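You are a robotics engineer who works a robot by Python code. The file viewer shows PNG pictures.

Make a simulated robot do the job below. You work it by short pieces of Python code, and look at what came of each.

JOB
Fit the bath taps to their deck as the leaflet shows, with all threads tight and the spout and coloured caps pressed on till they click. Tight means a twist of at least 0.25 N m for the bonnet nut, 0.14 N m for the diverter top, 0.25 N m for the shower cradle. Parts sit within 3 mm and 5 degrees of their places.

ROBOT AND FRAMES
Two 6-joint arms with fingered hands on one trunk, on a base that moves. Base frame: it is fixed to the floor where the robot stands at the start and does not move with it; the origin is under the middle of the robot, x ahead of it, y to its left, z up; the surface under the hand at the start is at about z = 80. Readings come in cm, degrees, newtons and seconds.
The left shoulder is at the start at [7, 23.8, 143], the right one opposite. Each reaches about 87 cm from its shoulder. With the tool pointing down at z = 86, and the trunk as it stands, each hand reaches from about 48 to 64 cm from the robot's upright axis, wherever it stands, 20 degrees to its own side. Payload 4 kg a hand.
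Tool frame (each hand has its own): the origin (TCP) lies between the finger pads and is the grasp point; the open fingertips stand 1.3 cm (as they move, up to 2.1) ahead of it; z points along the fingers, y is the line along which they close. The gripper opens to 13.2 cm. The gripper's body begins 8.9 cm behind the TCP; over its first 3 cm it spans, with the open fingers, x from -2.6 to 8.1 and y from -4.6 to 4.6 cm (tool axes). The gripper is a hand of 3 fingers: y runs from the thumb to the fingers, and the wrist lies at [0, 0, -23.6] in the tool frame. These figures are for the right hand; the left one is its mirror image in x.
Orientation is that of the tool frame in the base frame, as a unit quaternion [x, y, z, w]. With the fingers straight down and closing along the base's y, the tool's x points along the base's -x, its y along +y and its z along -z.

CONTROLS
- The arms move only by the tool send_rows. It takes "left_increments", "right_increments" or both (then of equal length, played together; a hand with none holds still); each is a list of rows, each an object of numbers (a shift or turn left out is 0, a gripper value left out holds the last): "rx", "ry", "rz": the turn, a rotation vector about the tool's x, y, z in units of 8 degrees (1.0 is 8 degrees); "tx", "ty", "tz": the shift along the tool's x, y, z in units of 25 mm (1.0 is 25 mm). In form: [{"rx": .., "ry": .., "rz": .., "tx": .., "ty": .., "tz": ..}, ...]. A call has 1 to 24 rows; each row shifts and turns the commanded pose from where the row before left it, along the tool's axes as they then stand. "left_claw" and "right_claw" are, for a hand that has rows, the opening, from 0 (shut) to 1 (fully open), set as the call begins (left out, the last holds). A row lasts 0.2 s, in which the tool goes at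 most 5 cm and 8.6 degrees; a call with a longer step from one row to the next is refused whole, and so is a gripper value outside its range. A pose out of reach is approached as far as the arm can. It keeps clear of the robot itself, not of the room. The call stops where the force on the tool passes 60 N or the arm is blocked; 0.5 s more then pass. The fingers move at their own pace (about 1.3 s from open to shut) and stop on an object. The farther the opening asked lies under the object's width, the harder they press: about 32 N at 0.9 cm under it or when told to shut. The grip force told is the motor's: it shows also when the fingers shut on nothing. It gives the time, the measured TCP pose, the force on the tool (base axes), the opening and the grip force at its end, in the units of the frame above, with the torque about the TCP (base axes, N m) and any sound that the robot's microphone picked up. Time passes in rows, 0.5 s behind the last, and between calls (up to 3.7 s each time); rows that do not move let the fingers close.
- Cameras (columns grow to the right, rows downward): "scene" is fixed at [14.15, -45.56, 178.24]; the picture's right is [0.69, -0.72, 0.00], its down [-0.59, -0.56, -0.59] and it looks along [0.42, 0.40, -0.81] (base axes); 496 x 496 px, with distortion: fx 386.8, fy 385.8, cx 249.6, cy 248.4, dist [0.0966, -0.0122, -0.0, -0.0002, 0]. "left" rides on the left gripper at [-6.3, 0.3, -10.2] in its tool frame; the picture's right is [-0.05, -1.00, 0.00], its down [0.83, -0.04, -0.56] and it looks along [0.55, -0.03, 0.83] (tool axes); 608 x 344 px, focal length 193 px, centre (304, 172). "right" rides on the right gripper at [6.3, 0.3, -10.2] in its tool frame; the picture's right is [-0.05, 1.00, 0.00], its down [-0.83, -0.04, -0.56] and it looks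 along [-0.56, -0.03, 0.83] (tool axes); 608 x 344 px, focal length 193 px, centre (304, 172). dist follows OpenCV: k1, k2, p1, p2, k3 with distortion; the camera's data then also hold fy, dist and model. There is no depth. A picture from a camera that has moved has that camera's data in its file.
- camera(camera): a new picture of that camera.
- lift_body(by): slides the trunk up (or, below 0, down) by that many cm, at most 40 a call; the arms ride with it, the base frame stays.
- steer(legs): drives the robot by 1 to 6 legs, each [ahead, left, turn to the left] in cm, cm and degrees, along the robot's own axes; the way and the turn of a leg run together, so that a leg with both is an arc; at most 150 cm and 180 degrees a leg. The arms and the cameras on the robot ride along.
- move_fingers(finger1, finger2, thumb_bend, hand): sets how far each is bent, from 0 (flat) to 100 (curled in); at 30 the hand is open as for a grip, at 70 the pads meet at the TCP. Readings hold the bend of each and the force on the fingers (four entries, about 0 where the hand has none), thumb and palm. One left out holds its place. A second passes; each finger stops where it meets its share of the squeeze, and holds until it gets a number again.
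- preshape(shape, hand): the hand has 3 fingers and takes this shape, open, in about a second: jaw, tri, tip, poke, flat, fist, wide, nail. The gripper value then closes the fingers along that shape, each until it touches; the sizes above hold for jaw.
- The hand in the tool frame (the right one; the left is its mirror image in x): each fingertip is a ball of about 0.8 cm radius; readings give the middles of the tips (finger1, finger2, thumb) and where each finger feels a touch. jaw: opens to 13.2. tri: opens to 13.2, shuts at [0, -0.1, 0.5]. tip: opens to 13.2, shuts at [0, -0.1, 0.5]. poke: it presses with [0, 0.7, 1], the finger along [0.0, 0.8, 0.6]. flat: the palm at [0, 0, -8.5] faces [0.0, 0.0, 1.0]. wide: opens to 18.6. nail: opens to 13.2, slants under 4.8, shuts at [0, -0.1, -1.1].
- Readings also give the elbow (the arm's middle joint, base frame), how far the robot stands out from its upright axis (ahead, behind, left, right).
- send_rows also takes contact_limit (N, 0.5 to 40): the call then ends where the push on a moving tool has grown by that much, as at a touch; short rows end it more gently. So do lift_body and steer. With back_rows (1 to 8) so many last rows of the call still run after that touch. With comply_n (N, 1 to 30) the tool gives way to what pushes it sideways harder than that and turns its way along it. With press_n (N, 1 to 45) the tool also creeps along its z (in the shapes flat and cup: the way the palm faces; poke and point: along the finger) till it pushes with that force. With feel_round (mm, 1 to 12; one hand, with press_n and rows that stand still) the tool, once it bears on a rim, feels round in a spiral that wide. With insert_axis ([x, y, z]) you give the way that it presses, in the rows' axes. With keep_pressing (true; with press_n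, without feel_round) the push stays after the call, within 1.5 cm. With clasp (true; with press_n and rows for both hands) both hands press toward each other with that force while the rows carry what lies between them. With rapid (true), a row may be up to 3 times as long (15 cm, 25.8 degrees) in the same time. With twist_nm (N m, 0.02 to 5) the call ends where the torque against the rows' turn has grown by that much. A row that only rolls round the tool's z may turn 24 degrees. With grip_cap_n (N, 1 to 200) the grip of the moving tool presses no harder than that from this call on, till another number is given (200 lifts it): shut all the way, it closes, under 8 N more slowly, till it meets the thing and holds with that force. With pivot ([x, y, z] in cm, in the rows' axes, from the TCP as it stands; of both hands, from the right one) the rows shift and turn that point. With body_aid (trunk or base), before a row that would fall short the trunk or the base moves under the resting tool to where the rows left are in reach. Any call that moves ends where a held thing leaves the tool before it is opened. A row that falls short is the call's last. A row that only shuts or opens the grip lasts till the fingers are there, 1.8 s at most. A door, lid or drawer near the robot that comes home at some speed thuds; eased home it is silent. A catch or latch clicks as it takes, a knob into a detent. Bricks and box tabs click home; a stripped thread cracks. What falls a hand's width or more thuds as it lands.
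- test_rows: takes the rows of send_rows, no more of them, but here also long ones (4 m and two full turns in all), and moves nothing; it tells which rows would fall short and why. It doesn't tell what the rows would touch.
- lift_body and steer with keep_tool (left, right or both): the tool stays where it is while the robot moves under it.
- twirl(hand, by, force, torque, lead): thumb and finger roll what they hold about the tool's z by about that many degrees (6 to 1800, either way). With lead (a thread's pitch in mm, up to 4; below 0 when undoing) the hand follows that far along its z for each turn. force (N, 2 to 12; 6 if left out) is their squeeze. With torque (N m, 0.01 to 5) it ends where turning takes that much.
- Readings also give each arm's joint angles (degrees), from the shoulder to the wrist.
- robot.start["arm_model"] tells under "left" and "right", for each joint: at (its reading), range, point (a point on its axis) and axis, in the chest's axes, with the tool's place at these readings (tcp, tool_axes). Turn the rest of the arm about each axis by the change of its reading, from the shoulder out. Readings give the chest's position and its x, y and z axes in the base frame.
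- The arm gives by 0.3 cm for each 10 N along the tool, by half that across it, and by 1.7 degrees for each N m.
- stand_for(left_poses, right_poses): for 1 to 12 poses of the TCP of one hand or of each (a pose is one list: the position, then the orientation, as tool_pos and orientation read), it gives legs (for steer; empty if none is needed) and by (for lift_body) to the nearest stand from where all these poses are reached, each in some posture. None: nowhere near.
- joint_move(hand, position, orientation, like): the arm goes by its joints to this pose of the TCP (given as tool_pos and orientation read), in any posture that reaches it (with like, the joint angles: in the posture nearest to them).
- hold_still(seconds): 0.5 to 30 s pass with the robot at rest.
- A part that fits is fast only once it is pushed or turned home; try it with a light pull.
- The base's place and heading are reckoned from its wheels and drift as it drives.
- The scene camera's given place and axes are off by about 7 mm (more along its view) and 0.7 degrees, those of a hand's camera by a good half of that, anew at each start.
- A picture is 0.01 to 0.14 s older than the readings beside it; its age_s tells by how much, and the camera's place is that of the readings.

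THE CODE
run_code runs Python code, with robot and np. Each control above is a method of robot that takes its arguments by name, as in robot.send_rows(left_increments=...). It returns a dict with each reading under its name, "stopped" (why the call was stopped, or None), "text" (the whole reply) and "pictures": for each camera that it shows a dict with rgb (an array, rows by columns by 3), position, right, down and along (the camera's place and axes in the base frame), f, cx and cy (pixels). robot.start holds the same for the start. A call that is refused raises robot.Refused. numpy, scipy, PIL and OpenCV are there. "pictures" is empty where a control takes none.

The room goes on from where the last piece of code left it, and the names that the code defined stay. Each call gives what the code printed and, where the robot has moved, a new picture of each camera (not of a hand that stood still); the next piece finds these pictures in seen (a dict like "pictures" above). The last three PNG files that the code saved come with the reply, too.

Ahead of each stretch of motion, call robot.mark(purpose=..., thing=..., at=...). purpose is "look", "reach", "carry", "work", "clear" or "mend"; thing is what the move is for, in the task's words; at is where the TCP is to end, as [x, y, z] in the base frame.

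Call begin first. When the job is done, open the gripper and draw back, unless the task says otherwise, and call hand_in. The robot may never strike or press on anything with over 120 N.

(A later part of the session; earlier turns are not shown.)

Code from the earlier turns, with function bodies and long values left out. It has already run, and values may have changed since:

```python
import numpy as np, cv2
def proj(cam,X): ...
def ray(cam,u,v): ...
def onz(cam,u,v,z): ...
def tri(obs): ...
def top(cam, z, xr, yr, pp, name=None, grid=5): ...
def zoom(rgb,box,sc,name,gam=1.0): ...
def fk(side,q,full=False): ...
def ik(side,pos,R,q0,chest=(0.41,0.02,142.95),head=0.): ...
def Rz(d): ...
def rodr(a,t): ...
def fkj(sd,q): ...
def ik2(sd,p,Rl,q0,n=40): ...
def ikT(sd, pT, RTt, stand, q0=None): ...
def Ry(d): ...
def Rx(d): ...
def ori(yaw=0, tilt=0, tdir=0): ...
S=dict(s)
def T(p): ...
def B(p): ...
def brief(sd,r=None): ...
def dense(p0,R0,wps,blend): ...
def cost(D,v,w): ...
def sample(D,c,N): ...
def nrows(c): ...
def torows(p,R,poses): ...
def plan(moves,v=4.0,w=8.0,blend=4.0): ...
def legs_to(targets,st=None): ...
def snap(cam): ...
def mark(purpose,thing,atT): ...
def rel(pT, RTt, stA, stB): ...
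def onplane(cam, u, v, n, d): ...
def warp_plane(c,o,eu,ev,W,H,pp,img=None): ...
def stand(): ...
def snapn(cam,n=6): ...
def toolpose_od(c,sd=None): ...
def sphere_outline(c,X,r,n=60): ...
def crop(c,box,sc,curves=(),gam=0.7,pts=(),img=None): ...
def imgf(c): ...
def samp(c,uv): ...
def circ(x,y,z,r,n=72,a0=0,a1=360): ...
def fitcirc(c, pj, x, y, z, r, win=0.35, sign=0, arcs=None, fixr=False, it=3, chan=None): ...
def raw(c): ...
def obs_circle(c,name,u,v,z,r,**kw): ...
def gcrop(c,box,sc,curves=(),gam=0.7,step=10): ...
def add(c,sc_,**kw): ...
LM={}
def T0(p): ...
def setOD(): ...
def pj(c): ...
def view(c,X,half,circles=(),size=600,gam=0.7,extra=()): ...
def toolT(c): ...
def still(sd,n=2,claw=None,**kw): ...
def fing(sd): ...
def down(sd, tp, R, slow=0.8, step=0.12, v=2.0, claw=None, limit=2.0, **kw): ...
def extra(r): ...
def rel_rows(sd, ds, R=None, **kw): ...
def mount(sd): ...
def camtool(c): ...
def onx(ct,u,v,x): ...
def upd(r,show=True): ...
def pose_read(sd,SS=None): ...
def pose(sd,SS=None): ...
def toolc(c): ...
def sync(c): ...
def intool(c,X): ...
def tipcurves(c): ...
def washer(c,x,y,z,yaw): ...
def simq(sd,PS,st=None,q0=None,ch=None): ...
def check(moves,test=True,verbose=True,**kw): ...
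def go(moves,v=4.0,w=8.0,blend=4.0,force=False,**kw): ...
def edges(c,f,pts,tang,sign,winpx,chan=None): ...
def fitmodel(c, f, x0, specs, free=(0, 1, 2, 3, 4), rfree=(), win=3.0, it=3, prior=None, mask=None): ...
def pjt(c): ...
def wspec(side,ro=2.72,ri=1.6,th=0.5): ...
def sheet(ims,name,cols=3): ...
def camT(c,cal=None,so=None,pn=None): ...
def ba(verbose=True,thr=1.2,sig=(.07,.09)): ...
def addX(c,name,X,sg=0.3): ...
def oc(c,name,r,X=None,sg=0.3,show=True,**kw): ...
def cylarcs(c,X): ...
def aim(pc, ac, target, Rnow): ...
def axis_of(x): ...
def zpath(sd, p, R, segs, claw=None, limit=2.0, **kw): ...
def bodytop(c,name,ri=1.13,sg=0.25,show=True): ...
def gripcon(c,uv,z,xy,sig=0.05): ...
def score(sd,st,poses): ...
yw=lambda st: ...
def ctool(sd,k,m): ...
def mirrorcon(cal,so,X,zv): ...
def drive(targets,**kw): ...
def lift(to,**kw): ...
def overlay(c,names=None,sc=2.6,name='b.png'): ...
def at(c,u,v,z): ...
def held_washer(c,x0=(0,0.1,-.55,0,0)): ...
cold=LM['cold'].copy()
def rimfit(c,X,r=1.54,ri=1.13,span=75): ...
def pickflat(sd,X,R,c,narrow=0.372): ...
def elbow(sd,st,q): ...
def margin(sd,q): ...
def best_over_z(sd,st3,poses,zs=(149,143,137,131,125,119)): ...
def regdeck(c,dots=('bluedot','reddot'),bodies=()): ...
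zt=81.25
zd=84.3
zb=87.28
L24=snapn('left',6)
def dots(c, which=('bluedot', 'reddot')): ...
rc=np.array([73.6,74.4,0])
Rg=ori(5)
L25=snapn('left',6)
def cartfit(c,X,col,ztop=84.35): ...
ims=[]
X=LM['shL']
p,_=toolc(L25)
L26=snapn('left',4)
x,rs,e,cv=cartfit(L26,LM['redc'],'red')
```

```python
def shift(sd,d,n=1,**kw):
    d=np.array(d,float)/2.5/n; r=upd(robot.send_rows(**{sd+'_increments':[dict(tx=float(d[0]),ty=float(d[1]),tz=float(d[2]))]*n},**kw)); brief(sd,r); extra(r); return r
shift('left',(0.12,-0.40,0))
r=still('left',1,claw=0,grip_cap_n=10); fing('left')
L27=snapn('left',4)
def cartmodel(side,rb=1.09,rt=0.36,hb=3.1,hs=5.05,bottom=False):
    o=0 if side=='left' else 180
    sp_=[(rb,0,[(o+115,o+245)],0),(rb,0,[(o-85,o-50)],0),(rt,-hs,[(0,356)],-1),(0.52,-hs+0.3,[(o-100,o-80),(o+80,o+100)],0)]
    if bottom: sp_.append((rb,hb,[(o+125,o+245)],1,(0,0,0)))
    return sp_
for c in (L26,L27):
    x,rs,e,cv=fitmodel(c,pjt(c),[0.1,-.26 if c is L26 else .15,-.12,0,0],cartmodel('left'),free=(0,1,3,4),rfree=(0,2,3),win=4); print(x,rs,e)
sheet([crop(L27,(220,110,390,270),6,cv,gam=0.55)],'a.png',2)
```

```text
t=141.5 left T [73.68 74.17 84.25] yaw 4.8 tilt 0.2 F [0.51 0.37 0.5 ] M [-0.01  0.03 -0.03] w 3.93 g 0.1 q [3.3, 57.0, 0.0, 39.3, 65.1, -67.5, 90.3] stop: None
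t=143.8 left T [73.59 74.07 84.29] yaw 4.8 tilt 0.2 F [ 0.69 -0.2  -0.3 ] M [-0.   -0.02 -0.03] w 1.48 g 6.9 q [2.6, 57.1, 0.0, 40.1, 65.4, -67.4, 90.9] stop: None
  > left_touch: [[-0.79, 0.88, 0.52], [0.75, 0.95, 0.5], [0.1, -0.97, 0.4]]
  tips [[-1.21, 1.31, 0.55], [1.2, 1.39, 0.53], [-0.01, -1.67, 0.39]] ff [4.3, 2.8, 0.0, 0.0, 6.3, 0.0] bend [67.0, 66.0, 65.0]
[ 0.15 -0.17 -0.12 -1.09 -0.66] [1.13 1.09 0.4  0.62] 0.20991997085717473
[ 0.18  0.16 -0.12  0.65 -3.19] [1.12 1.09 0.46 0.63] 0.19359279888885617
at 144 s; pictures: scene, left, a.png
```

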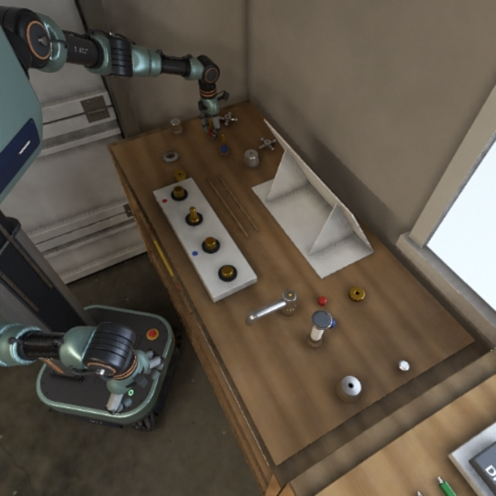

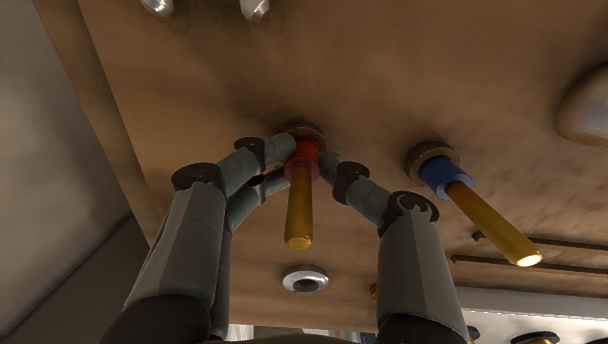

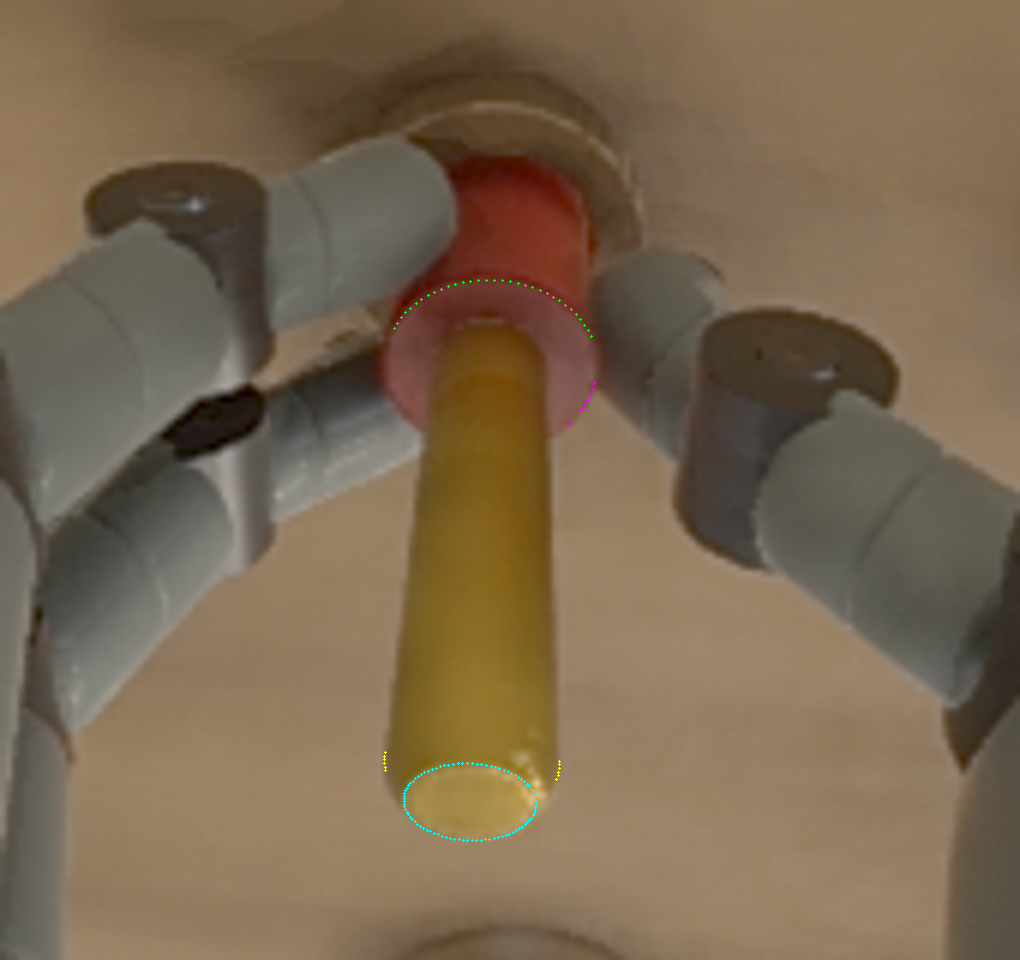

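```python
hot=LM['hot'].copy()
mark('carry','red cartridge into the hot valve body',(hot[0],hot[1],88.5))
lift(149); brief('left')
L28=snapn('left',4)
for hs in (4.8,4.9,5.0,5.1):
    x,rs,e,cv=fitmodel(L26,pjt(L26),[0,-.2,-.35,0,0],cartmodel('left',hs=hs),free=(0,1,3,4),rfree=(0,2,3),win=4); print(hs,x,rs,round(e,2))
print('tool z axis',toolc(L26)[1].T@[0,0,-1.])
Rp=ori(-15)
mv={'left':[((55,54,94.5),ori(-10)),((hot[0],hot[1],92.2),Rp)]}
go(mv); fing('left')
L29=snapn('left',6)
sheet([crop(c,(220,90,390,270),5,gam=0.55) for c in (L28,L29)],'a.png',2)
```

```text
chest 148.88 stop: None
  > left_touch: [[-0.83, 0.89, 0.48], [0.66, 0.97, 0.5], [0.02, -1.01, 0.35]]
t=145.7 left T [73.84 74.01 94.61] yaw 4.8 tilt 0.3 F [-0.22  0.03 -1.  ] M [ 0.03 -0.01 -0.01] w 1.48 g 9.5 q [2.4, 57.3, 0.0, 40.5, 65.6, -67.5, 91.1] stop: None
4.8 [ 0.07 -0.2  -0.35 -0.88 -2.08] [1.16 1.09 0.41 0.63] 0.21
4.9 [-0.   -0.16 -0.35 -1.08 -1.29] [1.1  1.09 0.39 0.61] 0.2
5.0 [ 0.03 -0.17 -0.35 -0.93  0.63] [1.12 1.09 0.38 0.47] 0.23
5.1 [ 0.04 -0.17 -0.35 -0.7   2.2 ] [1.11 1.09 0.36 0.58] 0.18
tool z axis [-0.  0.  1.]
t=148.9 left T [49.72 49.63 92.03] yaw -14.8 tilt 0.3 F [-0.36 -0.85 -0.1 ] M [-0.    0.01 -0.02] w 1.43 g 9.3 q [-29.6, 37.4, 0.0, 110.4, 32.4, -77.1, 127.9] stop: None
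  > left_touch: [[-0.75, 0.91, 0.56], [0.72, 0.96, 0.56], [-0.03, -0.98, 0.41]]
  tips [[-1.21, 1.31, 0.55], [1.2, 1.39, 0.53], [0.0, -1.54, 0.33]] ff [5.3, 3.9, 0.0, 0.1, 8.0, 0.0] bend [67.0, 66.0, 65.0]
at 149 s; pictures: scene, right, left, a.png
```

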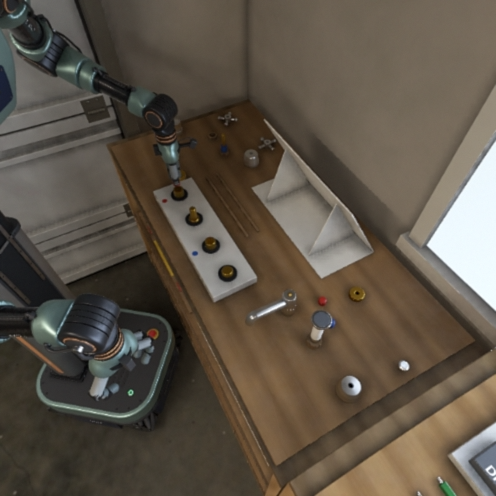

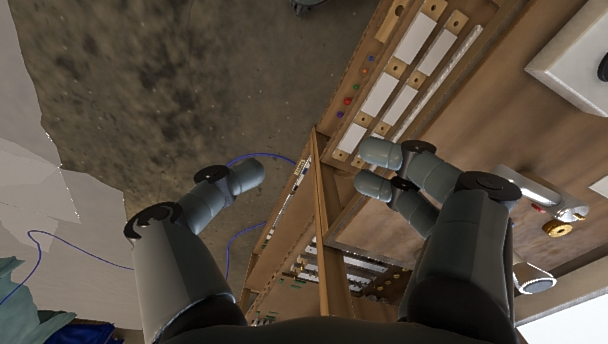

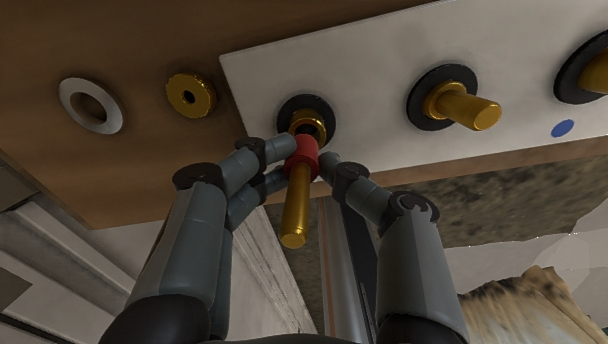

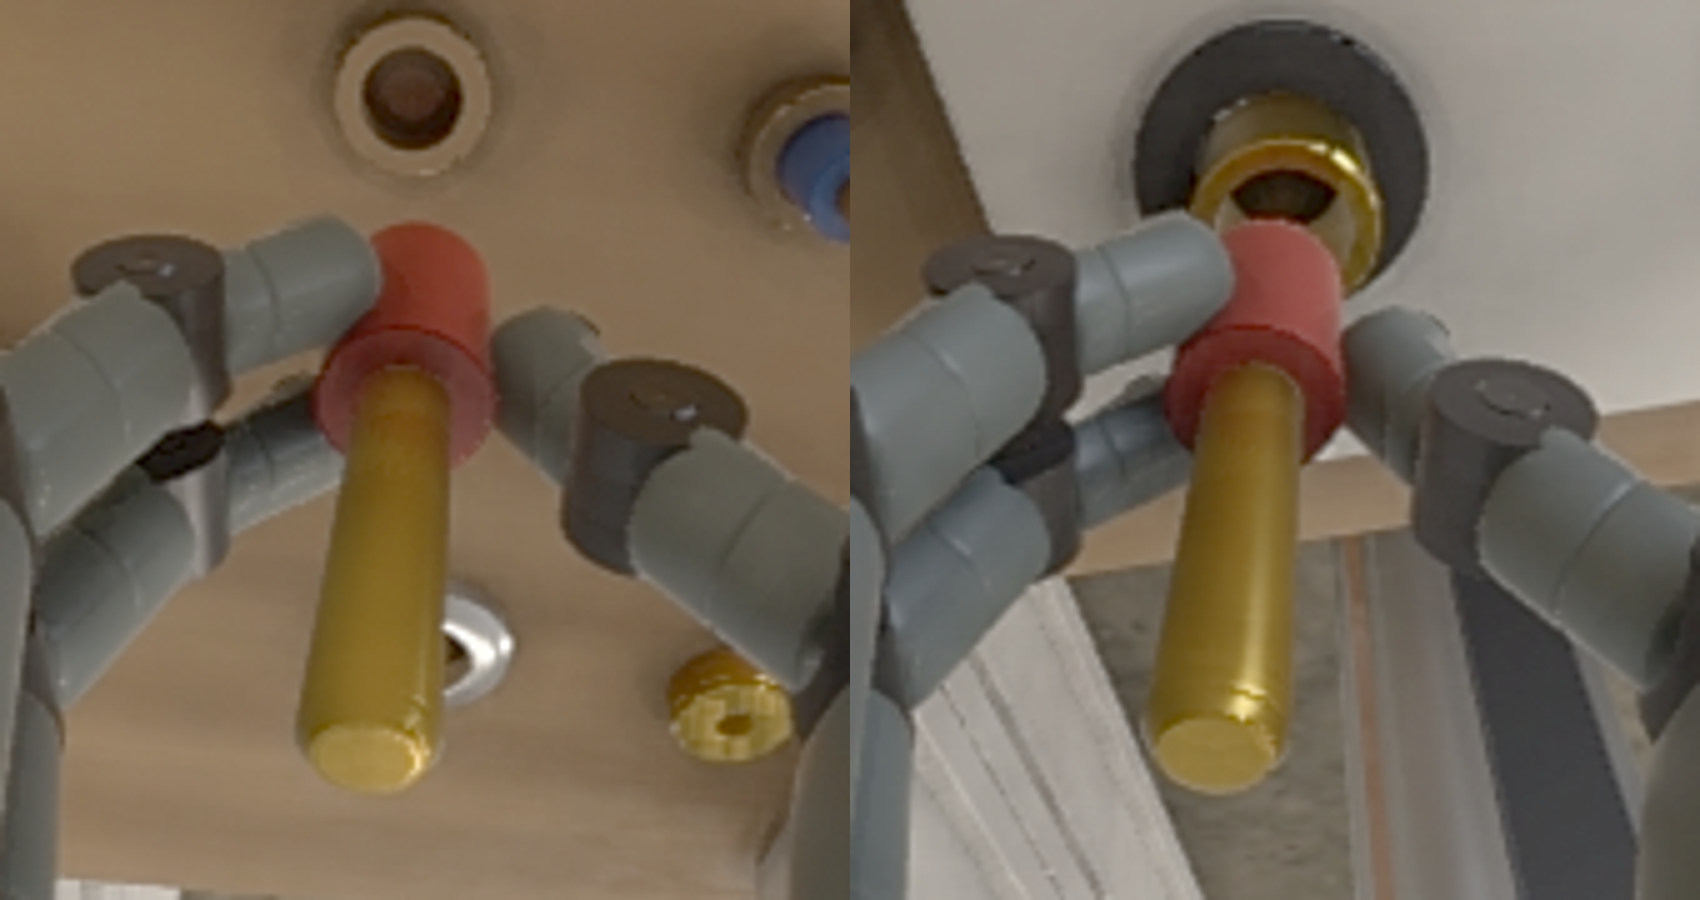

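```python
def cartpose(c,tipuv,col='red',z=-0.35,hs=4.97,hb=3.35):
    ct=camtool(c); f=pjt(c); ch=(-1,1,0) if col=='red' else (1,0,-1)
    x0=[0.02,0.15,z,0,0]
    x,rs,e,cv=fitmodel(c,f,x0,[(1.1,0,[(115,245)],0),(1.1,0,[(-85,-45),(45,85)],1,ch)],free=(0,1),rfree=(),win=4)
    d=ray(ct,*tipuv); o=ct['position']-x[:3]; b=o@d; t=-b-np.sqrt(b*b-(o@o-hs*hs)); t2=-b+np.sqrt(b*b-(o@o-hs*hs))
    tips=[ct['position']+k*d for k in (t,t2)]; tip=min(tips,key=lambda q:q[2]); ac=(x[:3]-tip)/hs
    xx=[*x[:3],np.degrees(np.arctan2(-ac[1],ac[2])),np.degrees(np.arcsin(ac[0]))]
    bot=x[:3]+hb*ac
    xb,rb,eb,cvb=fitmodel(c,f,[*bot,xx[3],xx[4]],[(1.1,0,[(165,255)],1,ch)],free=(0,1),win=4)
    print('top',x[:3],'tilt',np.round(xx[3:],1),'bottom by axis',bot,'by its edge',xb[:3],round(e,2),round(eb,2))
    return bot,xb[:3],ac,cv+cvb+[f(tip)]
tipuv=(220+(1218-850)/5,90+754/5)
bot,botE,ac,cv=cartpose(L29,tipuv)
x,rs,e,cv2_=fitmodel(L29,pj(L29),[*hot,0,0],[(1.14,0,[(-100,70)],1,(1,1,-.5)),(2.745,zd-zb,[(-95,70)],1)],free=(0,1),win=3); print(x,e,intool(L29,x[:3])); Xr=x[:3]
cartpose(L26,(220+540/6,110+785/6))
sheet([crop(L29,(250,85,360,260),8,cv+cv2_,gam=0.55)],'a.png',2)
```

```text
top [-0.06  0.26 -0.35] tilt [ 1.7 -1.5] bottom by axis [-0.15  0.16  3.  ] by its edge [0.02 0.1  3.  ] 0.28 0.09
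[49.64 49.52 87.28  0.    0.  ] 0.35026020884123404 [-0.12 -0.12  4.77]
top [ 0.02 -0.2  -0.35] tilt [-0.5 -0. ] bottom by axis [ 0.02 -0.17  3.  ] by its edge [ 0.46 -0.38  3.  ] 0.34 0.18
at 149 s; pictures: a.png
```

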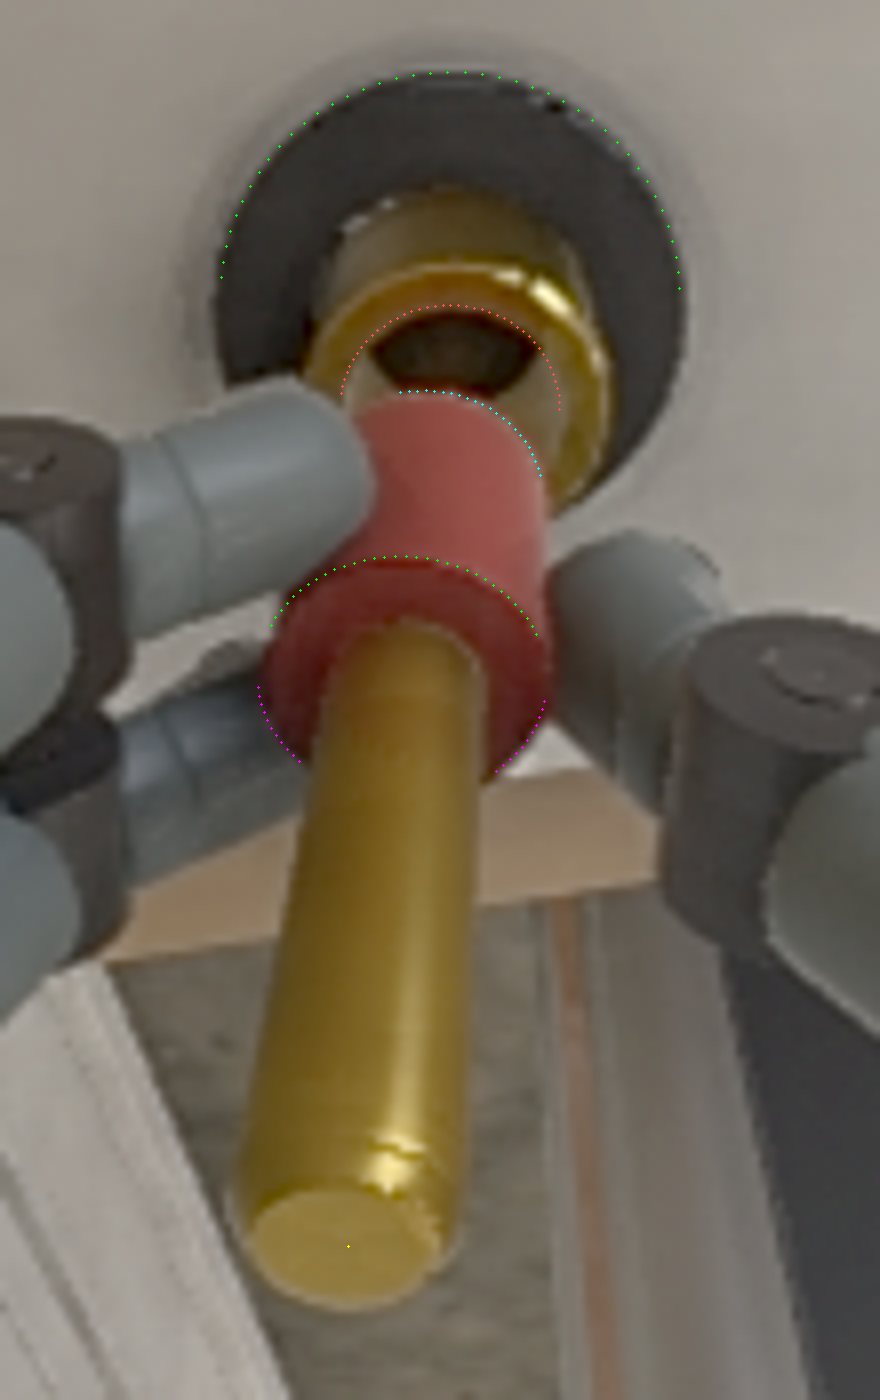

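```python
sync(L29); p,R=aim([-0.1,0.14,3.0],ac,[49.61,49.50,zb],pose('left')[1]); print(p)
r=zpath('left',p,R,[(0.5,0.45),(-0.5,0.15),(-1.5,0.35)],limit=3); fing('left')
L30=snapn('left',4)
sheet([crop(L30,(250,85,360,260),6,gam=0.55)],'a.png',2)
```

```text
[49.53 49.28 90.28]
t=151.5 left T [49.68 49.14 90.22] yaw -14.9 tilt 2.4 F [ 0.71  1.7  -1.  ] M [0.   0.   0.03] w 1.43 g 9.6 q [-25.9, 31.5, 0.0, 106.0, 27.9, -80.1, 123.9] stop: stopped in row 10 (left hand): the force on the tool changed by as much as was asked; the commanded pose now lies on the row's line, as far along as the tool got
  > left_touch: [[-0.74, 0.8, 0.48], [0.67, 1.05, 0.48], [0.0, -0.98, 0.43]]
  above ref: -0.06 13 rows
  tips [[-1.21, 1.31, 0.55], [1.2, 1.39, 0.53], [0.09, -1.68, 0.39]] ff [5.9, 4.2, 0.0, 0.0, 7.9, 0.1] bend [67.0, 67.0, 65.0]
at 152 s; pictures: scene, left, a.png
```

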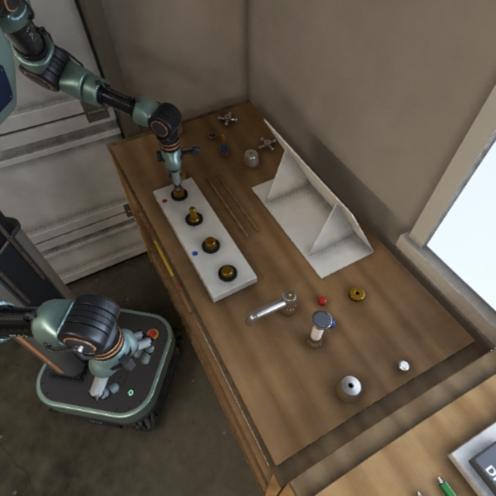

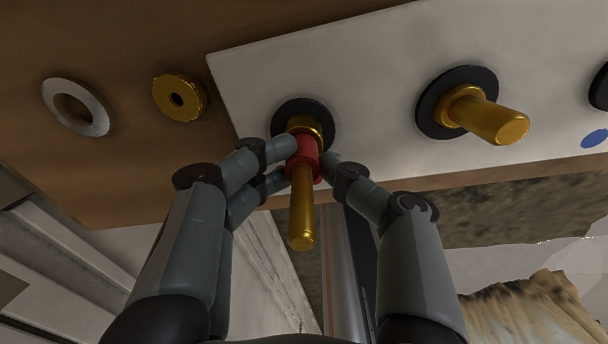

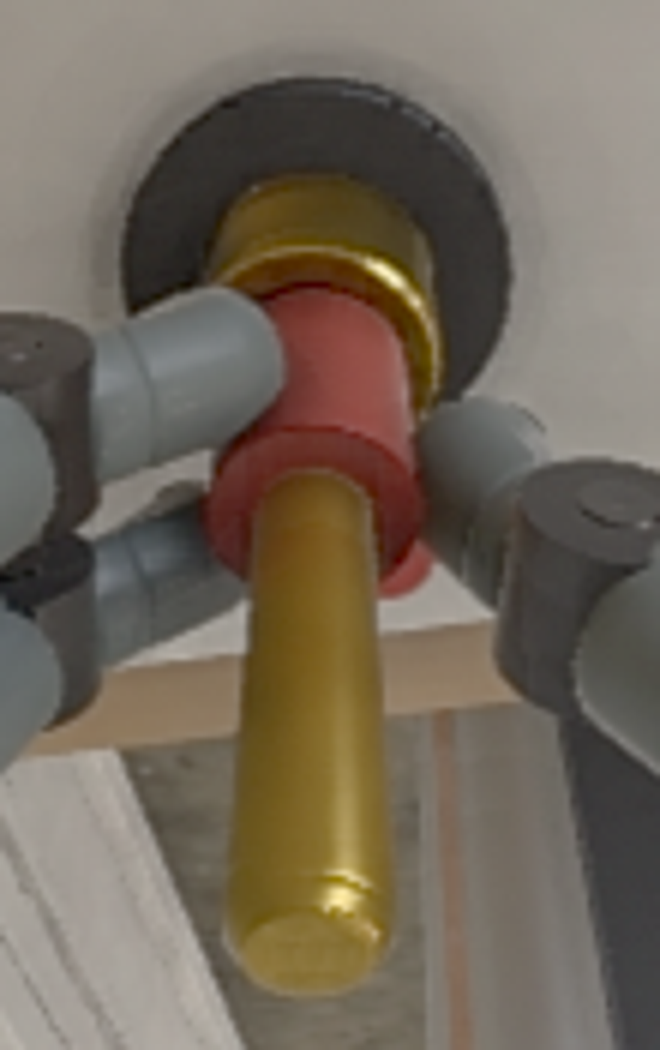

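```python
bot,botE,ac,cv=cartpose(L30,(301.3,243.3))
x,rs,e,cv2_=fitmodel(L30,pj(L30),[*hot,0,0],[(1.54,zd+.45-zb,[(-80,50)],-1,(1,1,-1)),(2.745,zd-zb,[(-95,70)],1)],free=(0,1),win=3); print(x,e,intool(L30,x[:3])); Xr=x[:3]
sync(L30); pp,RR=pose('left'); print('foot',pp+RR@bot,pp+RR@botE,'axis',RR@ac)
Rn=ori(-15); pn=np.r_[Xr[:2],0]-Rn@np.array([0.0,0.17,0.5]); pn[2]=pp[2]; print(pp,pn)
r=zpath('left',pn,Rn,[(0.0,0.12),(-0.6,0.15),(-1.45,0.3)],limit=4); fing('left')
L31=snapn('left',4)
sheet([crop(L31,(250,85,360,260),6,gam=0.55)],'a.png',2)
```

```text
top [ 0.03  0.12 -0.35] tilt [-0.2 -2.2] bottom by axis [-0.1   0.13  3.  ] by its edge [0.01 0.14 3.  ] 0.18 0.11
[49.63 49.55 87.28  0.    0.  ] 0.29557325848326166 [-0.16  0.27  2.89]
foot [49.54 49.43 87.17] [49.43 49.47 87.18] axis [ 0.02  0.03 -1.  ]
[49.45 49.21 90.17] [49.58 49.38 90.17]
t=154.4 left T [49.68 49.24 88.86] yaw -14.9 tilt 0.2 F [-0.28  0.22  0.5 ] M [-0.02  0.03  0.  ] w 1.42 g 9.9 q [-26.8, 31.6, 0.0, 103.6, 29.1, -74.9, 122.6] stop: stopped in row 9 (left hand): the force on the tool changed by as much as was asked; the commanded pose now lies on the row's line, as far along as the tool got
  > left_touch: [[-0.81, 0.89, 0.57], [0.7, 1.04, 0.45], [0.07, -0.98, 0.39]]
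  above ref: -1.31 9 rows
  tips [[-1.21, 1.31, 0.55], [1.2, 1.39, 0.53], [0.09, -1.68, 0.39]] ff [6.7, 4.8, 0.0, 0.1, 8.6, 0.0] bend [67.0, 67.0, 65.0]
at 154 s; pictures: scene, left, a.png
```

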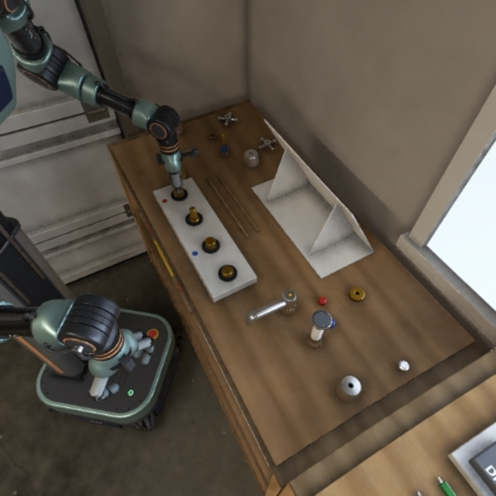

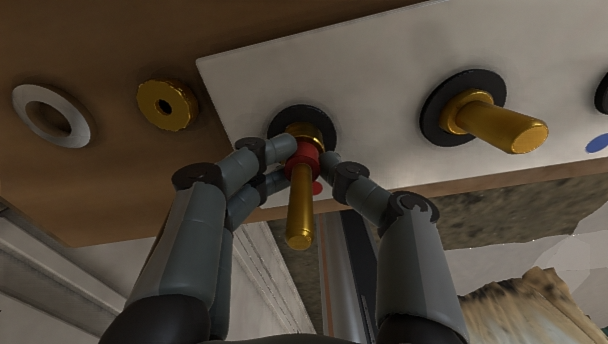

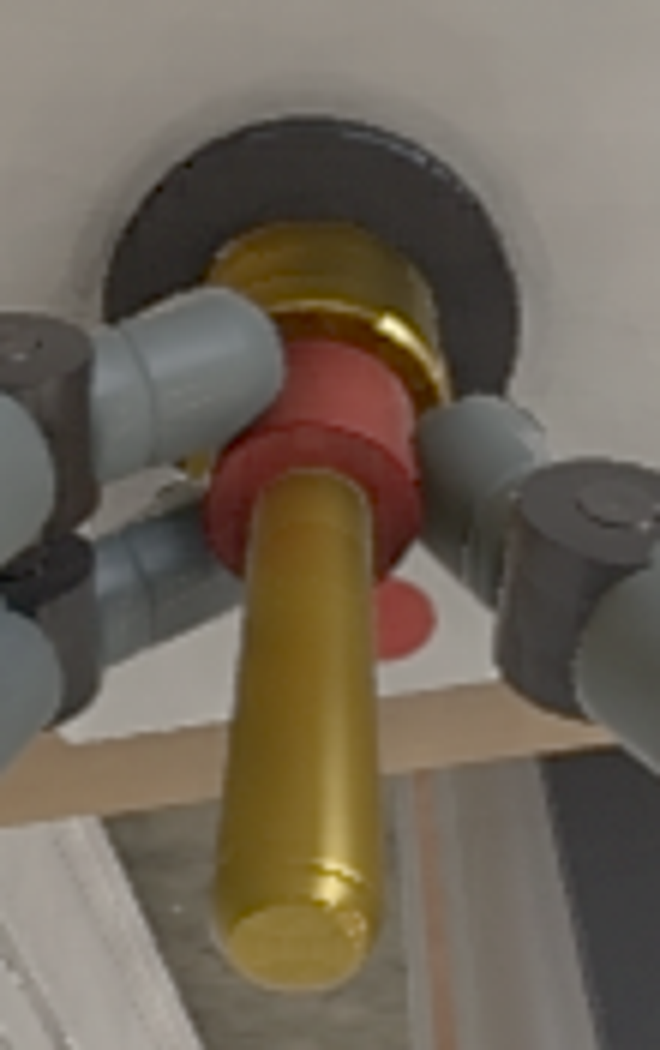

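```python
p,R=pose('left')
mark('clear','red cartridge in the hot valve body',(p[0],p[1],95))
r=still('left',1,claw=0.3,grip_cap_n=200); fing('left')
L32=snapn('left',4)
sheet([crop(L32,(240,85,370,260),6,[pj(L32)(circ(hot[0],hot[1],z,r_)) for z,r_ in [(zb,1.54),(zd+3.35+4.97,.4)]],gam=0.55)],'a.png',2)
```

```text
t=155.6 left T [49.69 49.25 88.85] yaw -14.9 tilt 0.2 F [0.29 0.72 0.2 ] M [-0.04 -0.03 -0.01] w 3.98 g 0.0 q [-26.8, 31.7, 0.0, 103.6, 29.2, -74.9, 122.6] stop: None
  tips [[-1.22, 2.74, 0.46], [1.13, 2.69, 0.53], [-0.01, -2.93, 0.41]] ff [0.1, 0.0, 0.1, 0.1, 0.1, 0.0] bend [58.0, 58.0, 58.0]
at 156 s; pictures: scene, left, a.png
```

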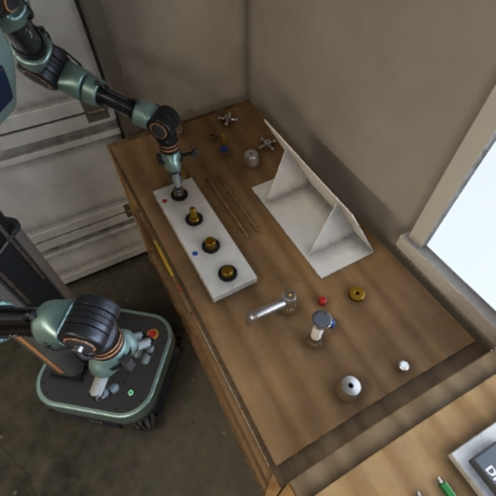

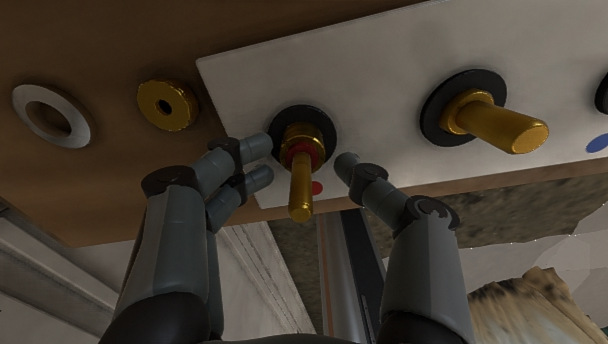

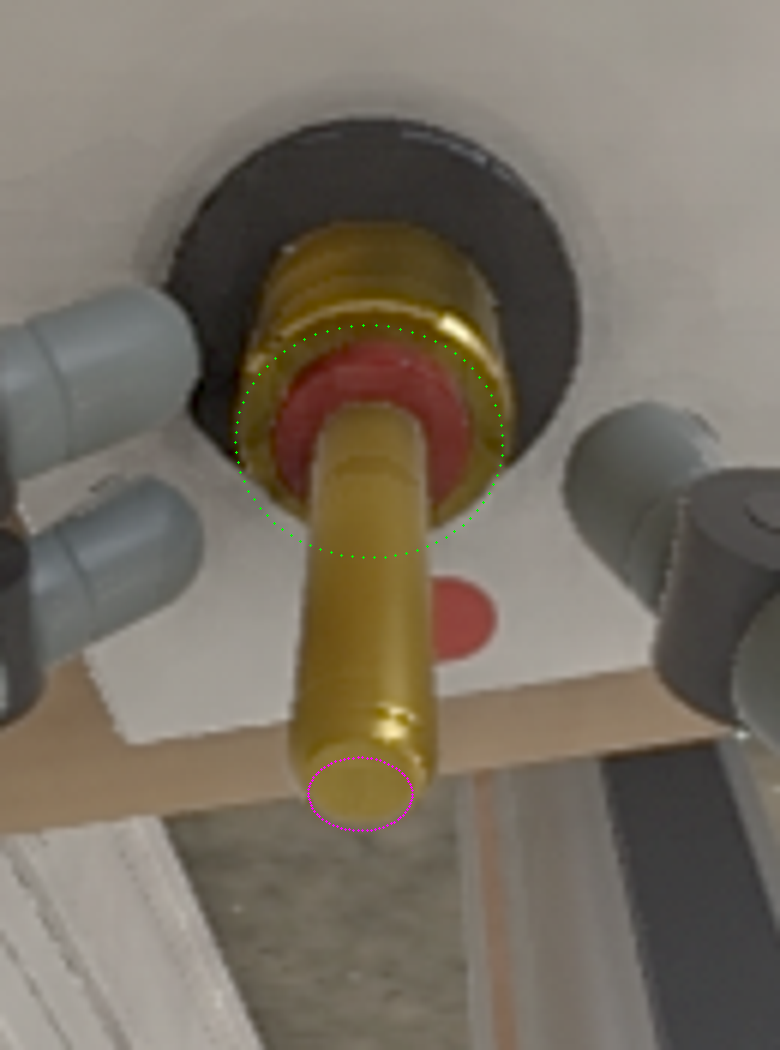

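```python
bc=np.array([73.68,64.3,0]); Rg=ori(0)
mark('reach','blue cartridge',(bc[0],bc[1],84.4))
p,R=pose('left'); tg=bc-Rg@np.array([0.1,0.15,0])
go({'left':[((p[0],p[1],95.8),R),((tg[0],tg[1],94.5),Rg)]},blend=1.2)
L33=snapn('left',4)
def cartfit(c,X,col,ztop=84.6):
    a=cylarcs(c,X); ch=(-1,1,0) if col=='red' else (1,0,-1)
    sp_=[(1.11,0,[(a-100,a-45),(a+45,a+100)],1,ch),(1.13,82.1-ztop,[(a+110,a+250)],1,ch)]
    x,rs,e,cv=fitmodel(c,pj(c),[X[0],X[1],ztop,0,0],sp_,free=(0,1),win=3); return x,rs,e,cv
x,rs,e,cv=cartfit(L33,bc,'blue'); d=intool(L33,x[:3]); print(x,e,d)
assert np.linalg.norm(d[:2])<0.6
lift(S['chest position'][2]-(toolc(L33)[0][2]-84.45)); brief('left')
L34=snapn('left',4)
x,rs,e,cv=cartfit(L34,x,'blue'); d=intool(L34,x[:3]); print(x,e,d)
sheet([crop(L34,(220,110,390,270),5,cv+tipcurves(L34),gam=0.55)],'a.png',2)
```

```text
t=158.4 left T [73.61 64.12 94.37] yaw 0.1 tilt 0.4 F [ 0.56 -0.45 -0.5 ] M [-0.03  0.    0.02] w 4.03 g 0.1 q [2.6, 52.0, 0.0, 56.3, 55.3, -72.6, 103.1] stop: None
[73.82 64.23 84.6   0.    0.  ] 0.10833804164280203 [-0.19  0.14  9.75]
chest 138.99 stop: None
t=160.2 left T [73.63 63.96 84.42] yaw 0.1 tilt 0.4 F [ 0.76  0.25 -0.5 ] M [ 0.02 -0.   -0.01] w 4.03 g 0.0 q [2.7, 51.9, 0.0, 56.3, 55.1, -72.5, 103.2] stop: None
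[73.58 64.29 84.6   0.    0.  ] 0.28108624216725153 [-0.14  0.25 -0.13]
at 160 s; pictures: scene, right, left, a.png
```

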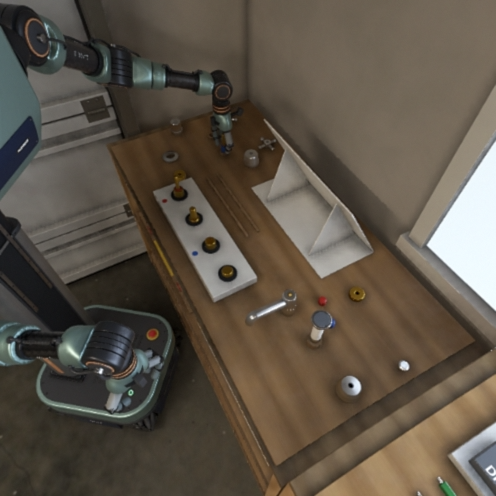

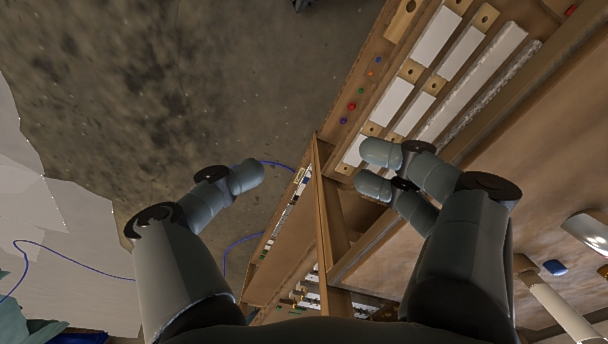

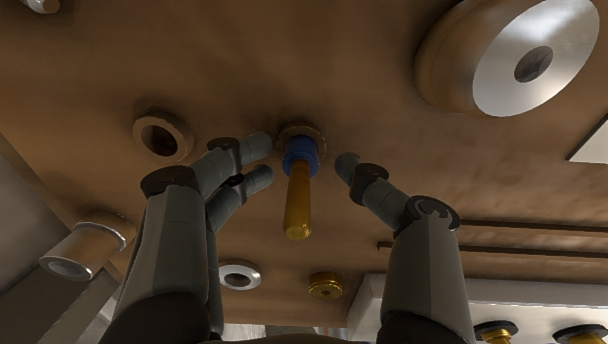

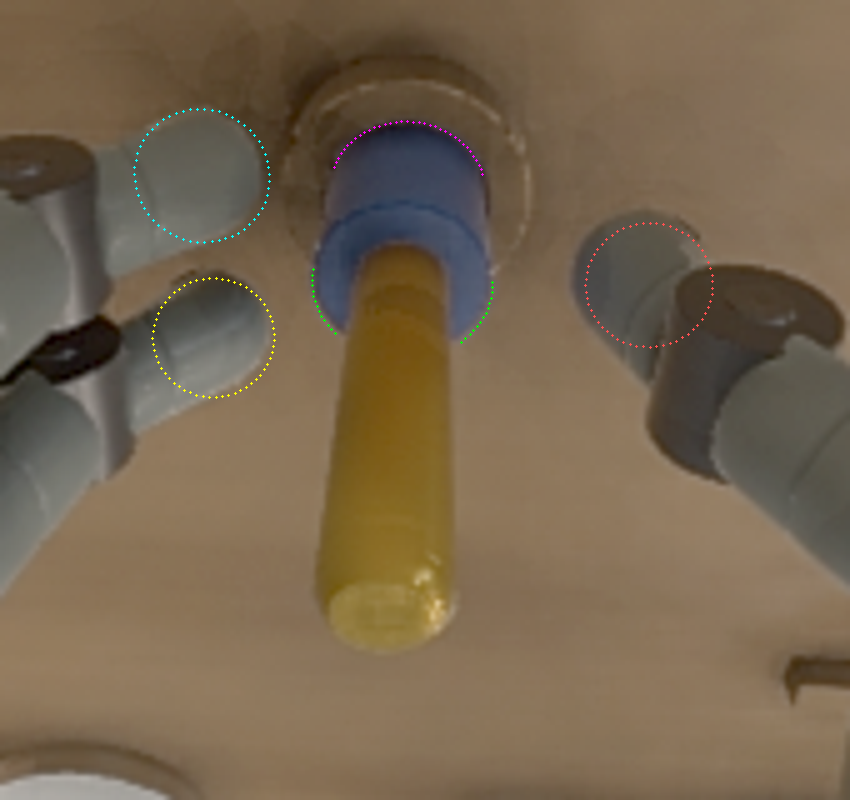

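```python
shift('left',(-0.1,0.08,0),left_claw=0.0,grip_cap_n=10); fing('left')
assert 1.2<S['left_gripper_width']<1.8
cold=LM['cold'].copy()
mark('carry','blue cartridge into the cold valve body',(cold[0],cold[1],88.8))
lift(149)
Rp=ori(-25)
mv={'left':[((54,31,94),ori(-22)),((cold[0],cold[1],91.7),Rp)]}
go(mv); fing('left')
L35=snapn('left',6)
sheet([gcrop(L35,(250,85,360,260),8,gam=0.55)],'a.png',2)
```

```text
t=160.8 left T [73.86 64.14 84.45] yaw 0.1 tilt 0.4 F [-0.29 -0.72  0.7 ] M [ 0.02 -0.   -0.01] w 2.89 g 0.1 q [3.1, 51.8, 0.0, 55.8, 55.0, -72.6, 102.8] stop: None
  tips [[-1.2, 2.25, 0.51], [1.13, 2.35, 0.45], [0.01, -2.31, 0.4]] ff [0.0, 0.0, 0.0, 0.0, 0.0, 0.0] bend [61.0, 61.0, 62.0]
Traceback (most recent call last):
  File "code83", line 3, in <module>
    assert 1.2<S['left_gripper_width']<1.8
           ^^^^^^^^^^^^^^^^^^^^^^^^^^^^^^^
AssertionError
at 161 s; pictures: scene, left
```

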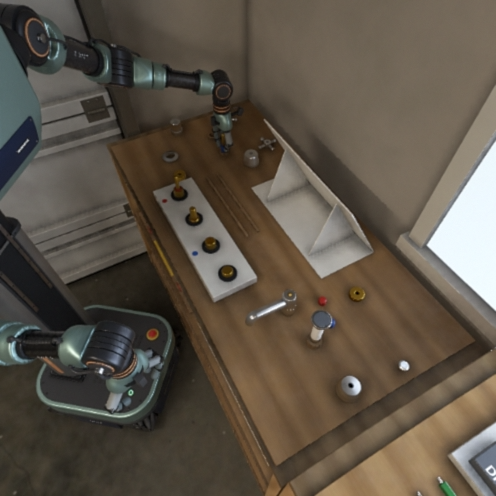

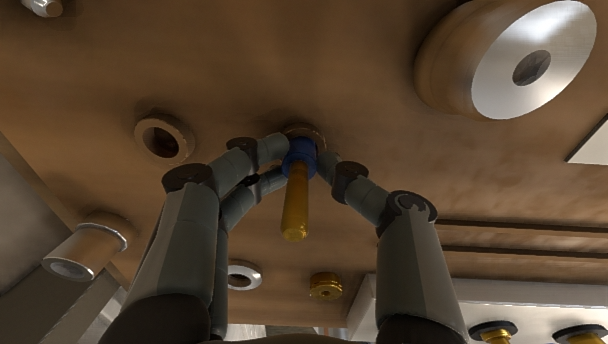

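```python
r=still('left',1); fing('left')
assert 1.2<S['left_gripper_width']<1.8
cold=LM['cold'].copy()
mark('carry','blue cartridge into the cold valve body',(cold[0],cold[1],88.8))
lift(149)
Rp=ori(-25)
mv={'left':[((54,31,94),ori(-22)),((cold[0],cold[1],91.7),Rp)]}
go(mv); fing('left')
L35=snapn('left',6)
sheet([gcrop(L35,(250,85,360,260),8,gam=0.55)],'a.png',2)
```

```text
t=162.0 left T [73.86 64.09 84.45] yaw 0.1 tilt 0.4 F [-0.42 -0.66 -0.9 ] M [-0.03  0.02 -0.04] w 1.49 g 10.2 q [3.1, 51.8, 0.0, 55.8, 55.0, -72.6, 102.8] stop: None
  > left_touch: [[-0.88, 1.18, 0.52], [0.79, 1.18, 0.56], [0.02, -0.7, 0.39]]
  tips [[-1.17, 1.64, 0.49], [1.21, 1.77, 0.56], [-0.03, -1.43, 0.35]] ff [3.9, 4.4, 0.0, 0.0, 9.1, 0.0] bend [65.0, 65.0, 66.0]
chest 149.03 stop: None
  > left_touch: [[-0.9, 1.25, 0.52], [0.83, 1.19, 0.51], [0.01, -0.84, 0.4]]
t=166.9 left T [49.26 25.68 91.86] yaw -25.2 tilt 0.1 F [-0.44  0.07 -0.3 ] M [-0.01  0.01  0.03] w 1.5 g 9.8 q [0.3, -6.7, 0.0, 92.2, -6.6, -92.2, 104.7] stop: None
  > left_touch: [[-0.77, 1.22, 0.53], [0.83, 1.22, 0.5], [0.05, -0.65, 0.31]]
  tips [[-1.17, 1.64, 0.49], [1.15, 1.62, 0.49], [-0.03, -1.43, 0.35]] ff [4.4, 5.1, 0.1, 0.1, 8.5, 0.0] bend [65.0, 65.0, 66.0]
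at 167 s; pictures: scene, right, left, a.png
```

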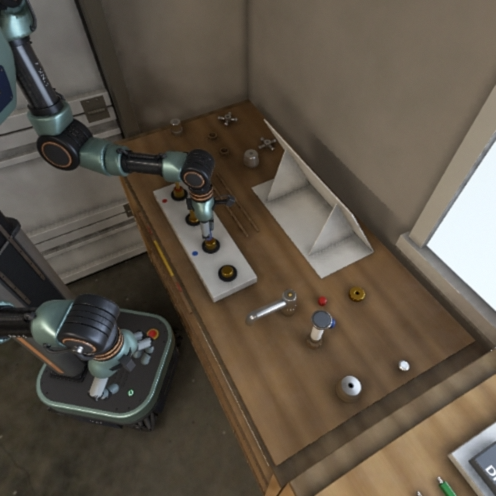

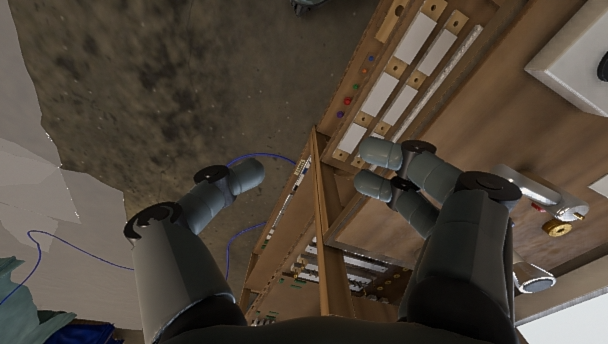

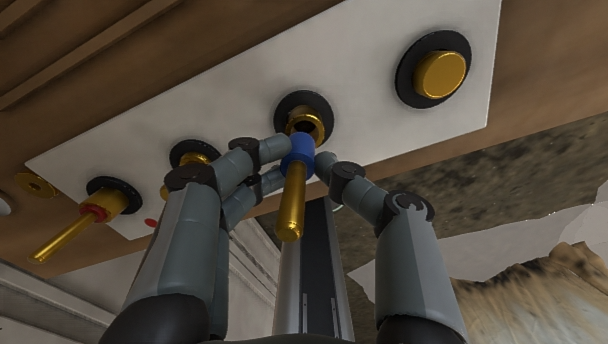

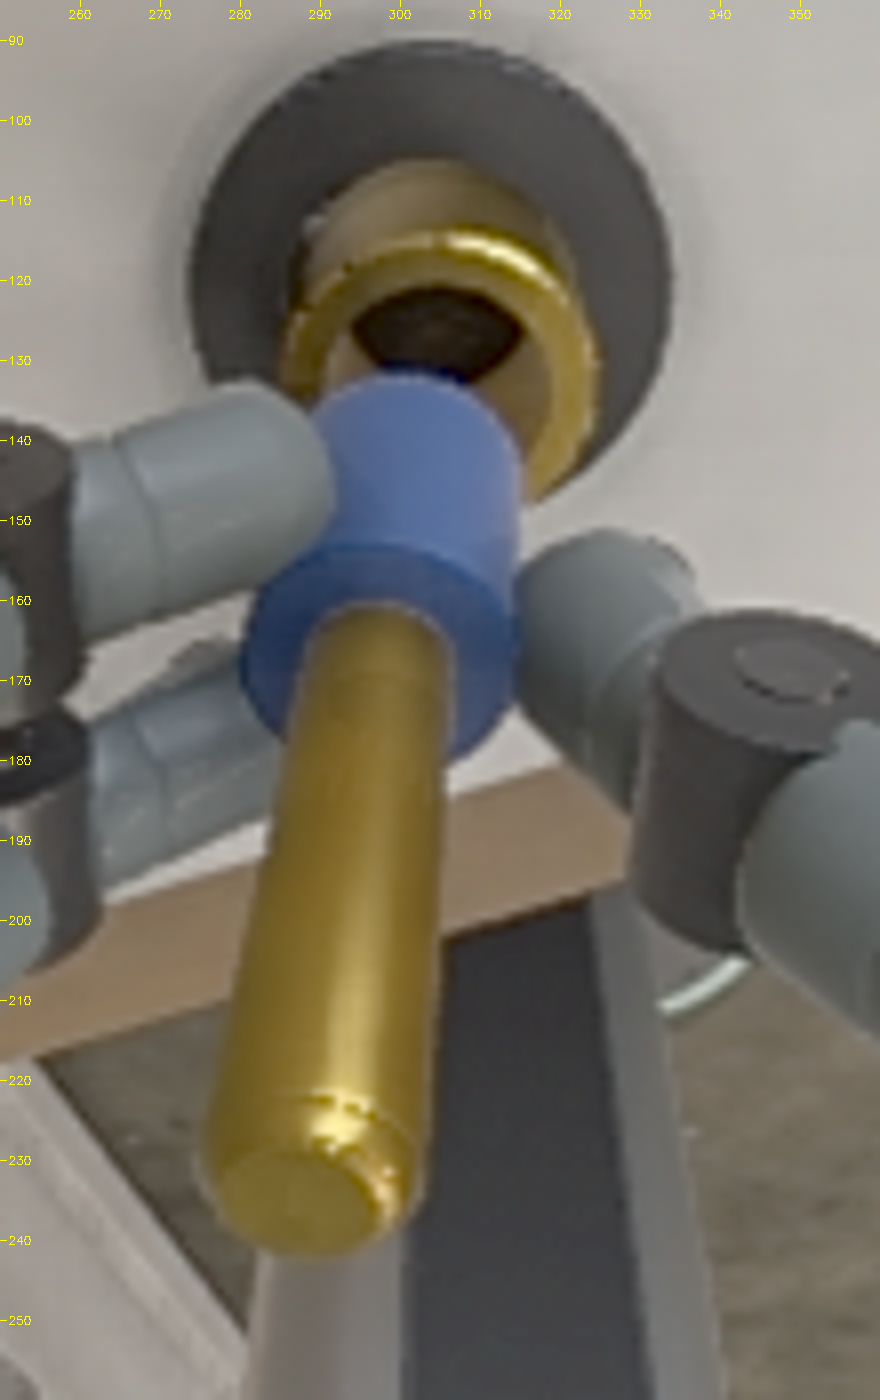

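```python
bot,botE,ac,cv=cartpose(L35,(288,235.6),col='blue',z=-0.15)
x,rs,e,cv2_=fitmodel(L35,pj(L35),[*cold,0,0],[(1.14,0,[(-120,50)],1,(1,1,-.5))],free=(0,1),win=3); print(x,e,intool(L35,x[:3])); Xr=x[:3]
sheet([crop(L35,(250,85,360,260),6,cv+cv2_,gam=0.55)],'a.png',2)
sync(L35); p,R=aim(0.65*bot+0.35*botE,ac,Xr,pose('left')[1]); print(p)
assert np.linalg.norm((p-pose('left')[0])[:2])<0.7
r=zpath('left',p,R,[(0.5,0.45),(-0.5,0.15),(-1.5,0.35)],limit=4); fing('left')
L36=snapn('left',4)
sheet([crop(L36,(250,85,360,260),6,gam=0.55)],'b.png',2)
```

```text
top [-0.06  0.47 -0.15] tilt [ 1.9 -0.9] bottom by axis [-0.12  0.36  3.2 ] by its edge [-0.02  0.29  3.2 ] 0.24 0.07
[49.46 25.39 87.28  0.    0.  ] 0.0956484579696667 [-0.4   0.01  4.5 ]
[49.25 25.01 90.47]
t=169.9 left T [49.49 25.01 89.  ] yaw -25.2 tilt 2.1 F [-0.46  1.43 -1.2 ] M [ 0.03 -0.02  0.01] w 1.44 g 10.2 q [3.3, -7.3, 0.0, 83.5, -8.7, -88.5, 105.9] stop: None
  > left_touch: [[-0.78, 1.1, 0.5], [0.82, 1.23, 0.41], [0.12, -0.76, 0.37]]
  above ref: -1.47 13 rows
  tips [[-1.17, 1.64, 0.49], [1.15, 1.62, 0.49], [-0.03, -1.43, 0.35]] ff [4.2, 5.9, 0.0, 0.0, 7.7, 0.0] bend [66.0, 65.0, 67.0]
at 170 s; pictures: scene, left, a.png, b.png
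```

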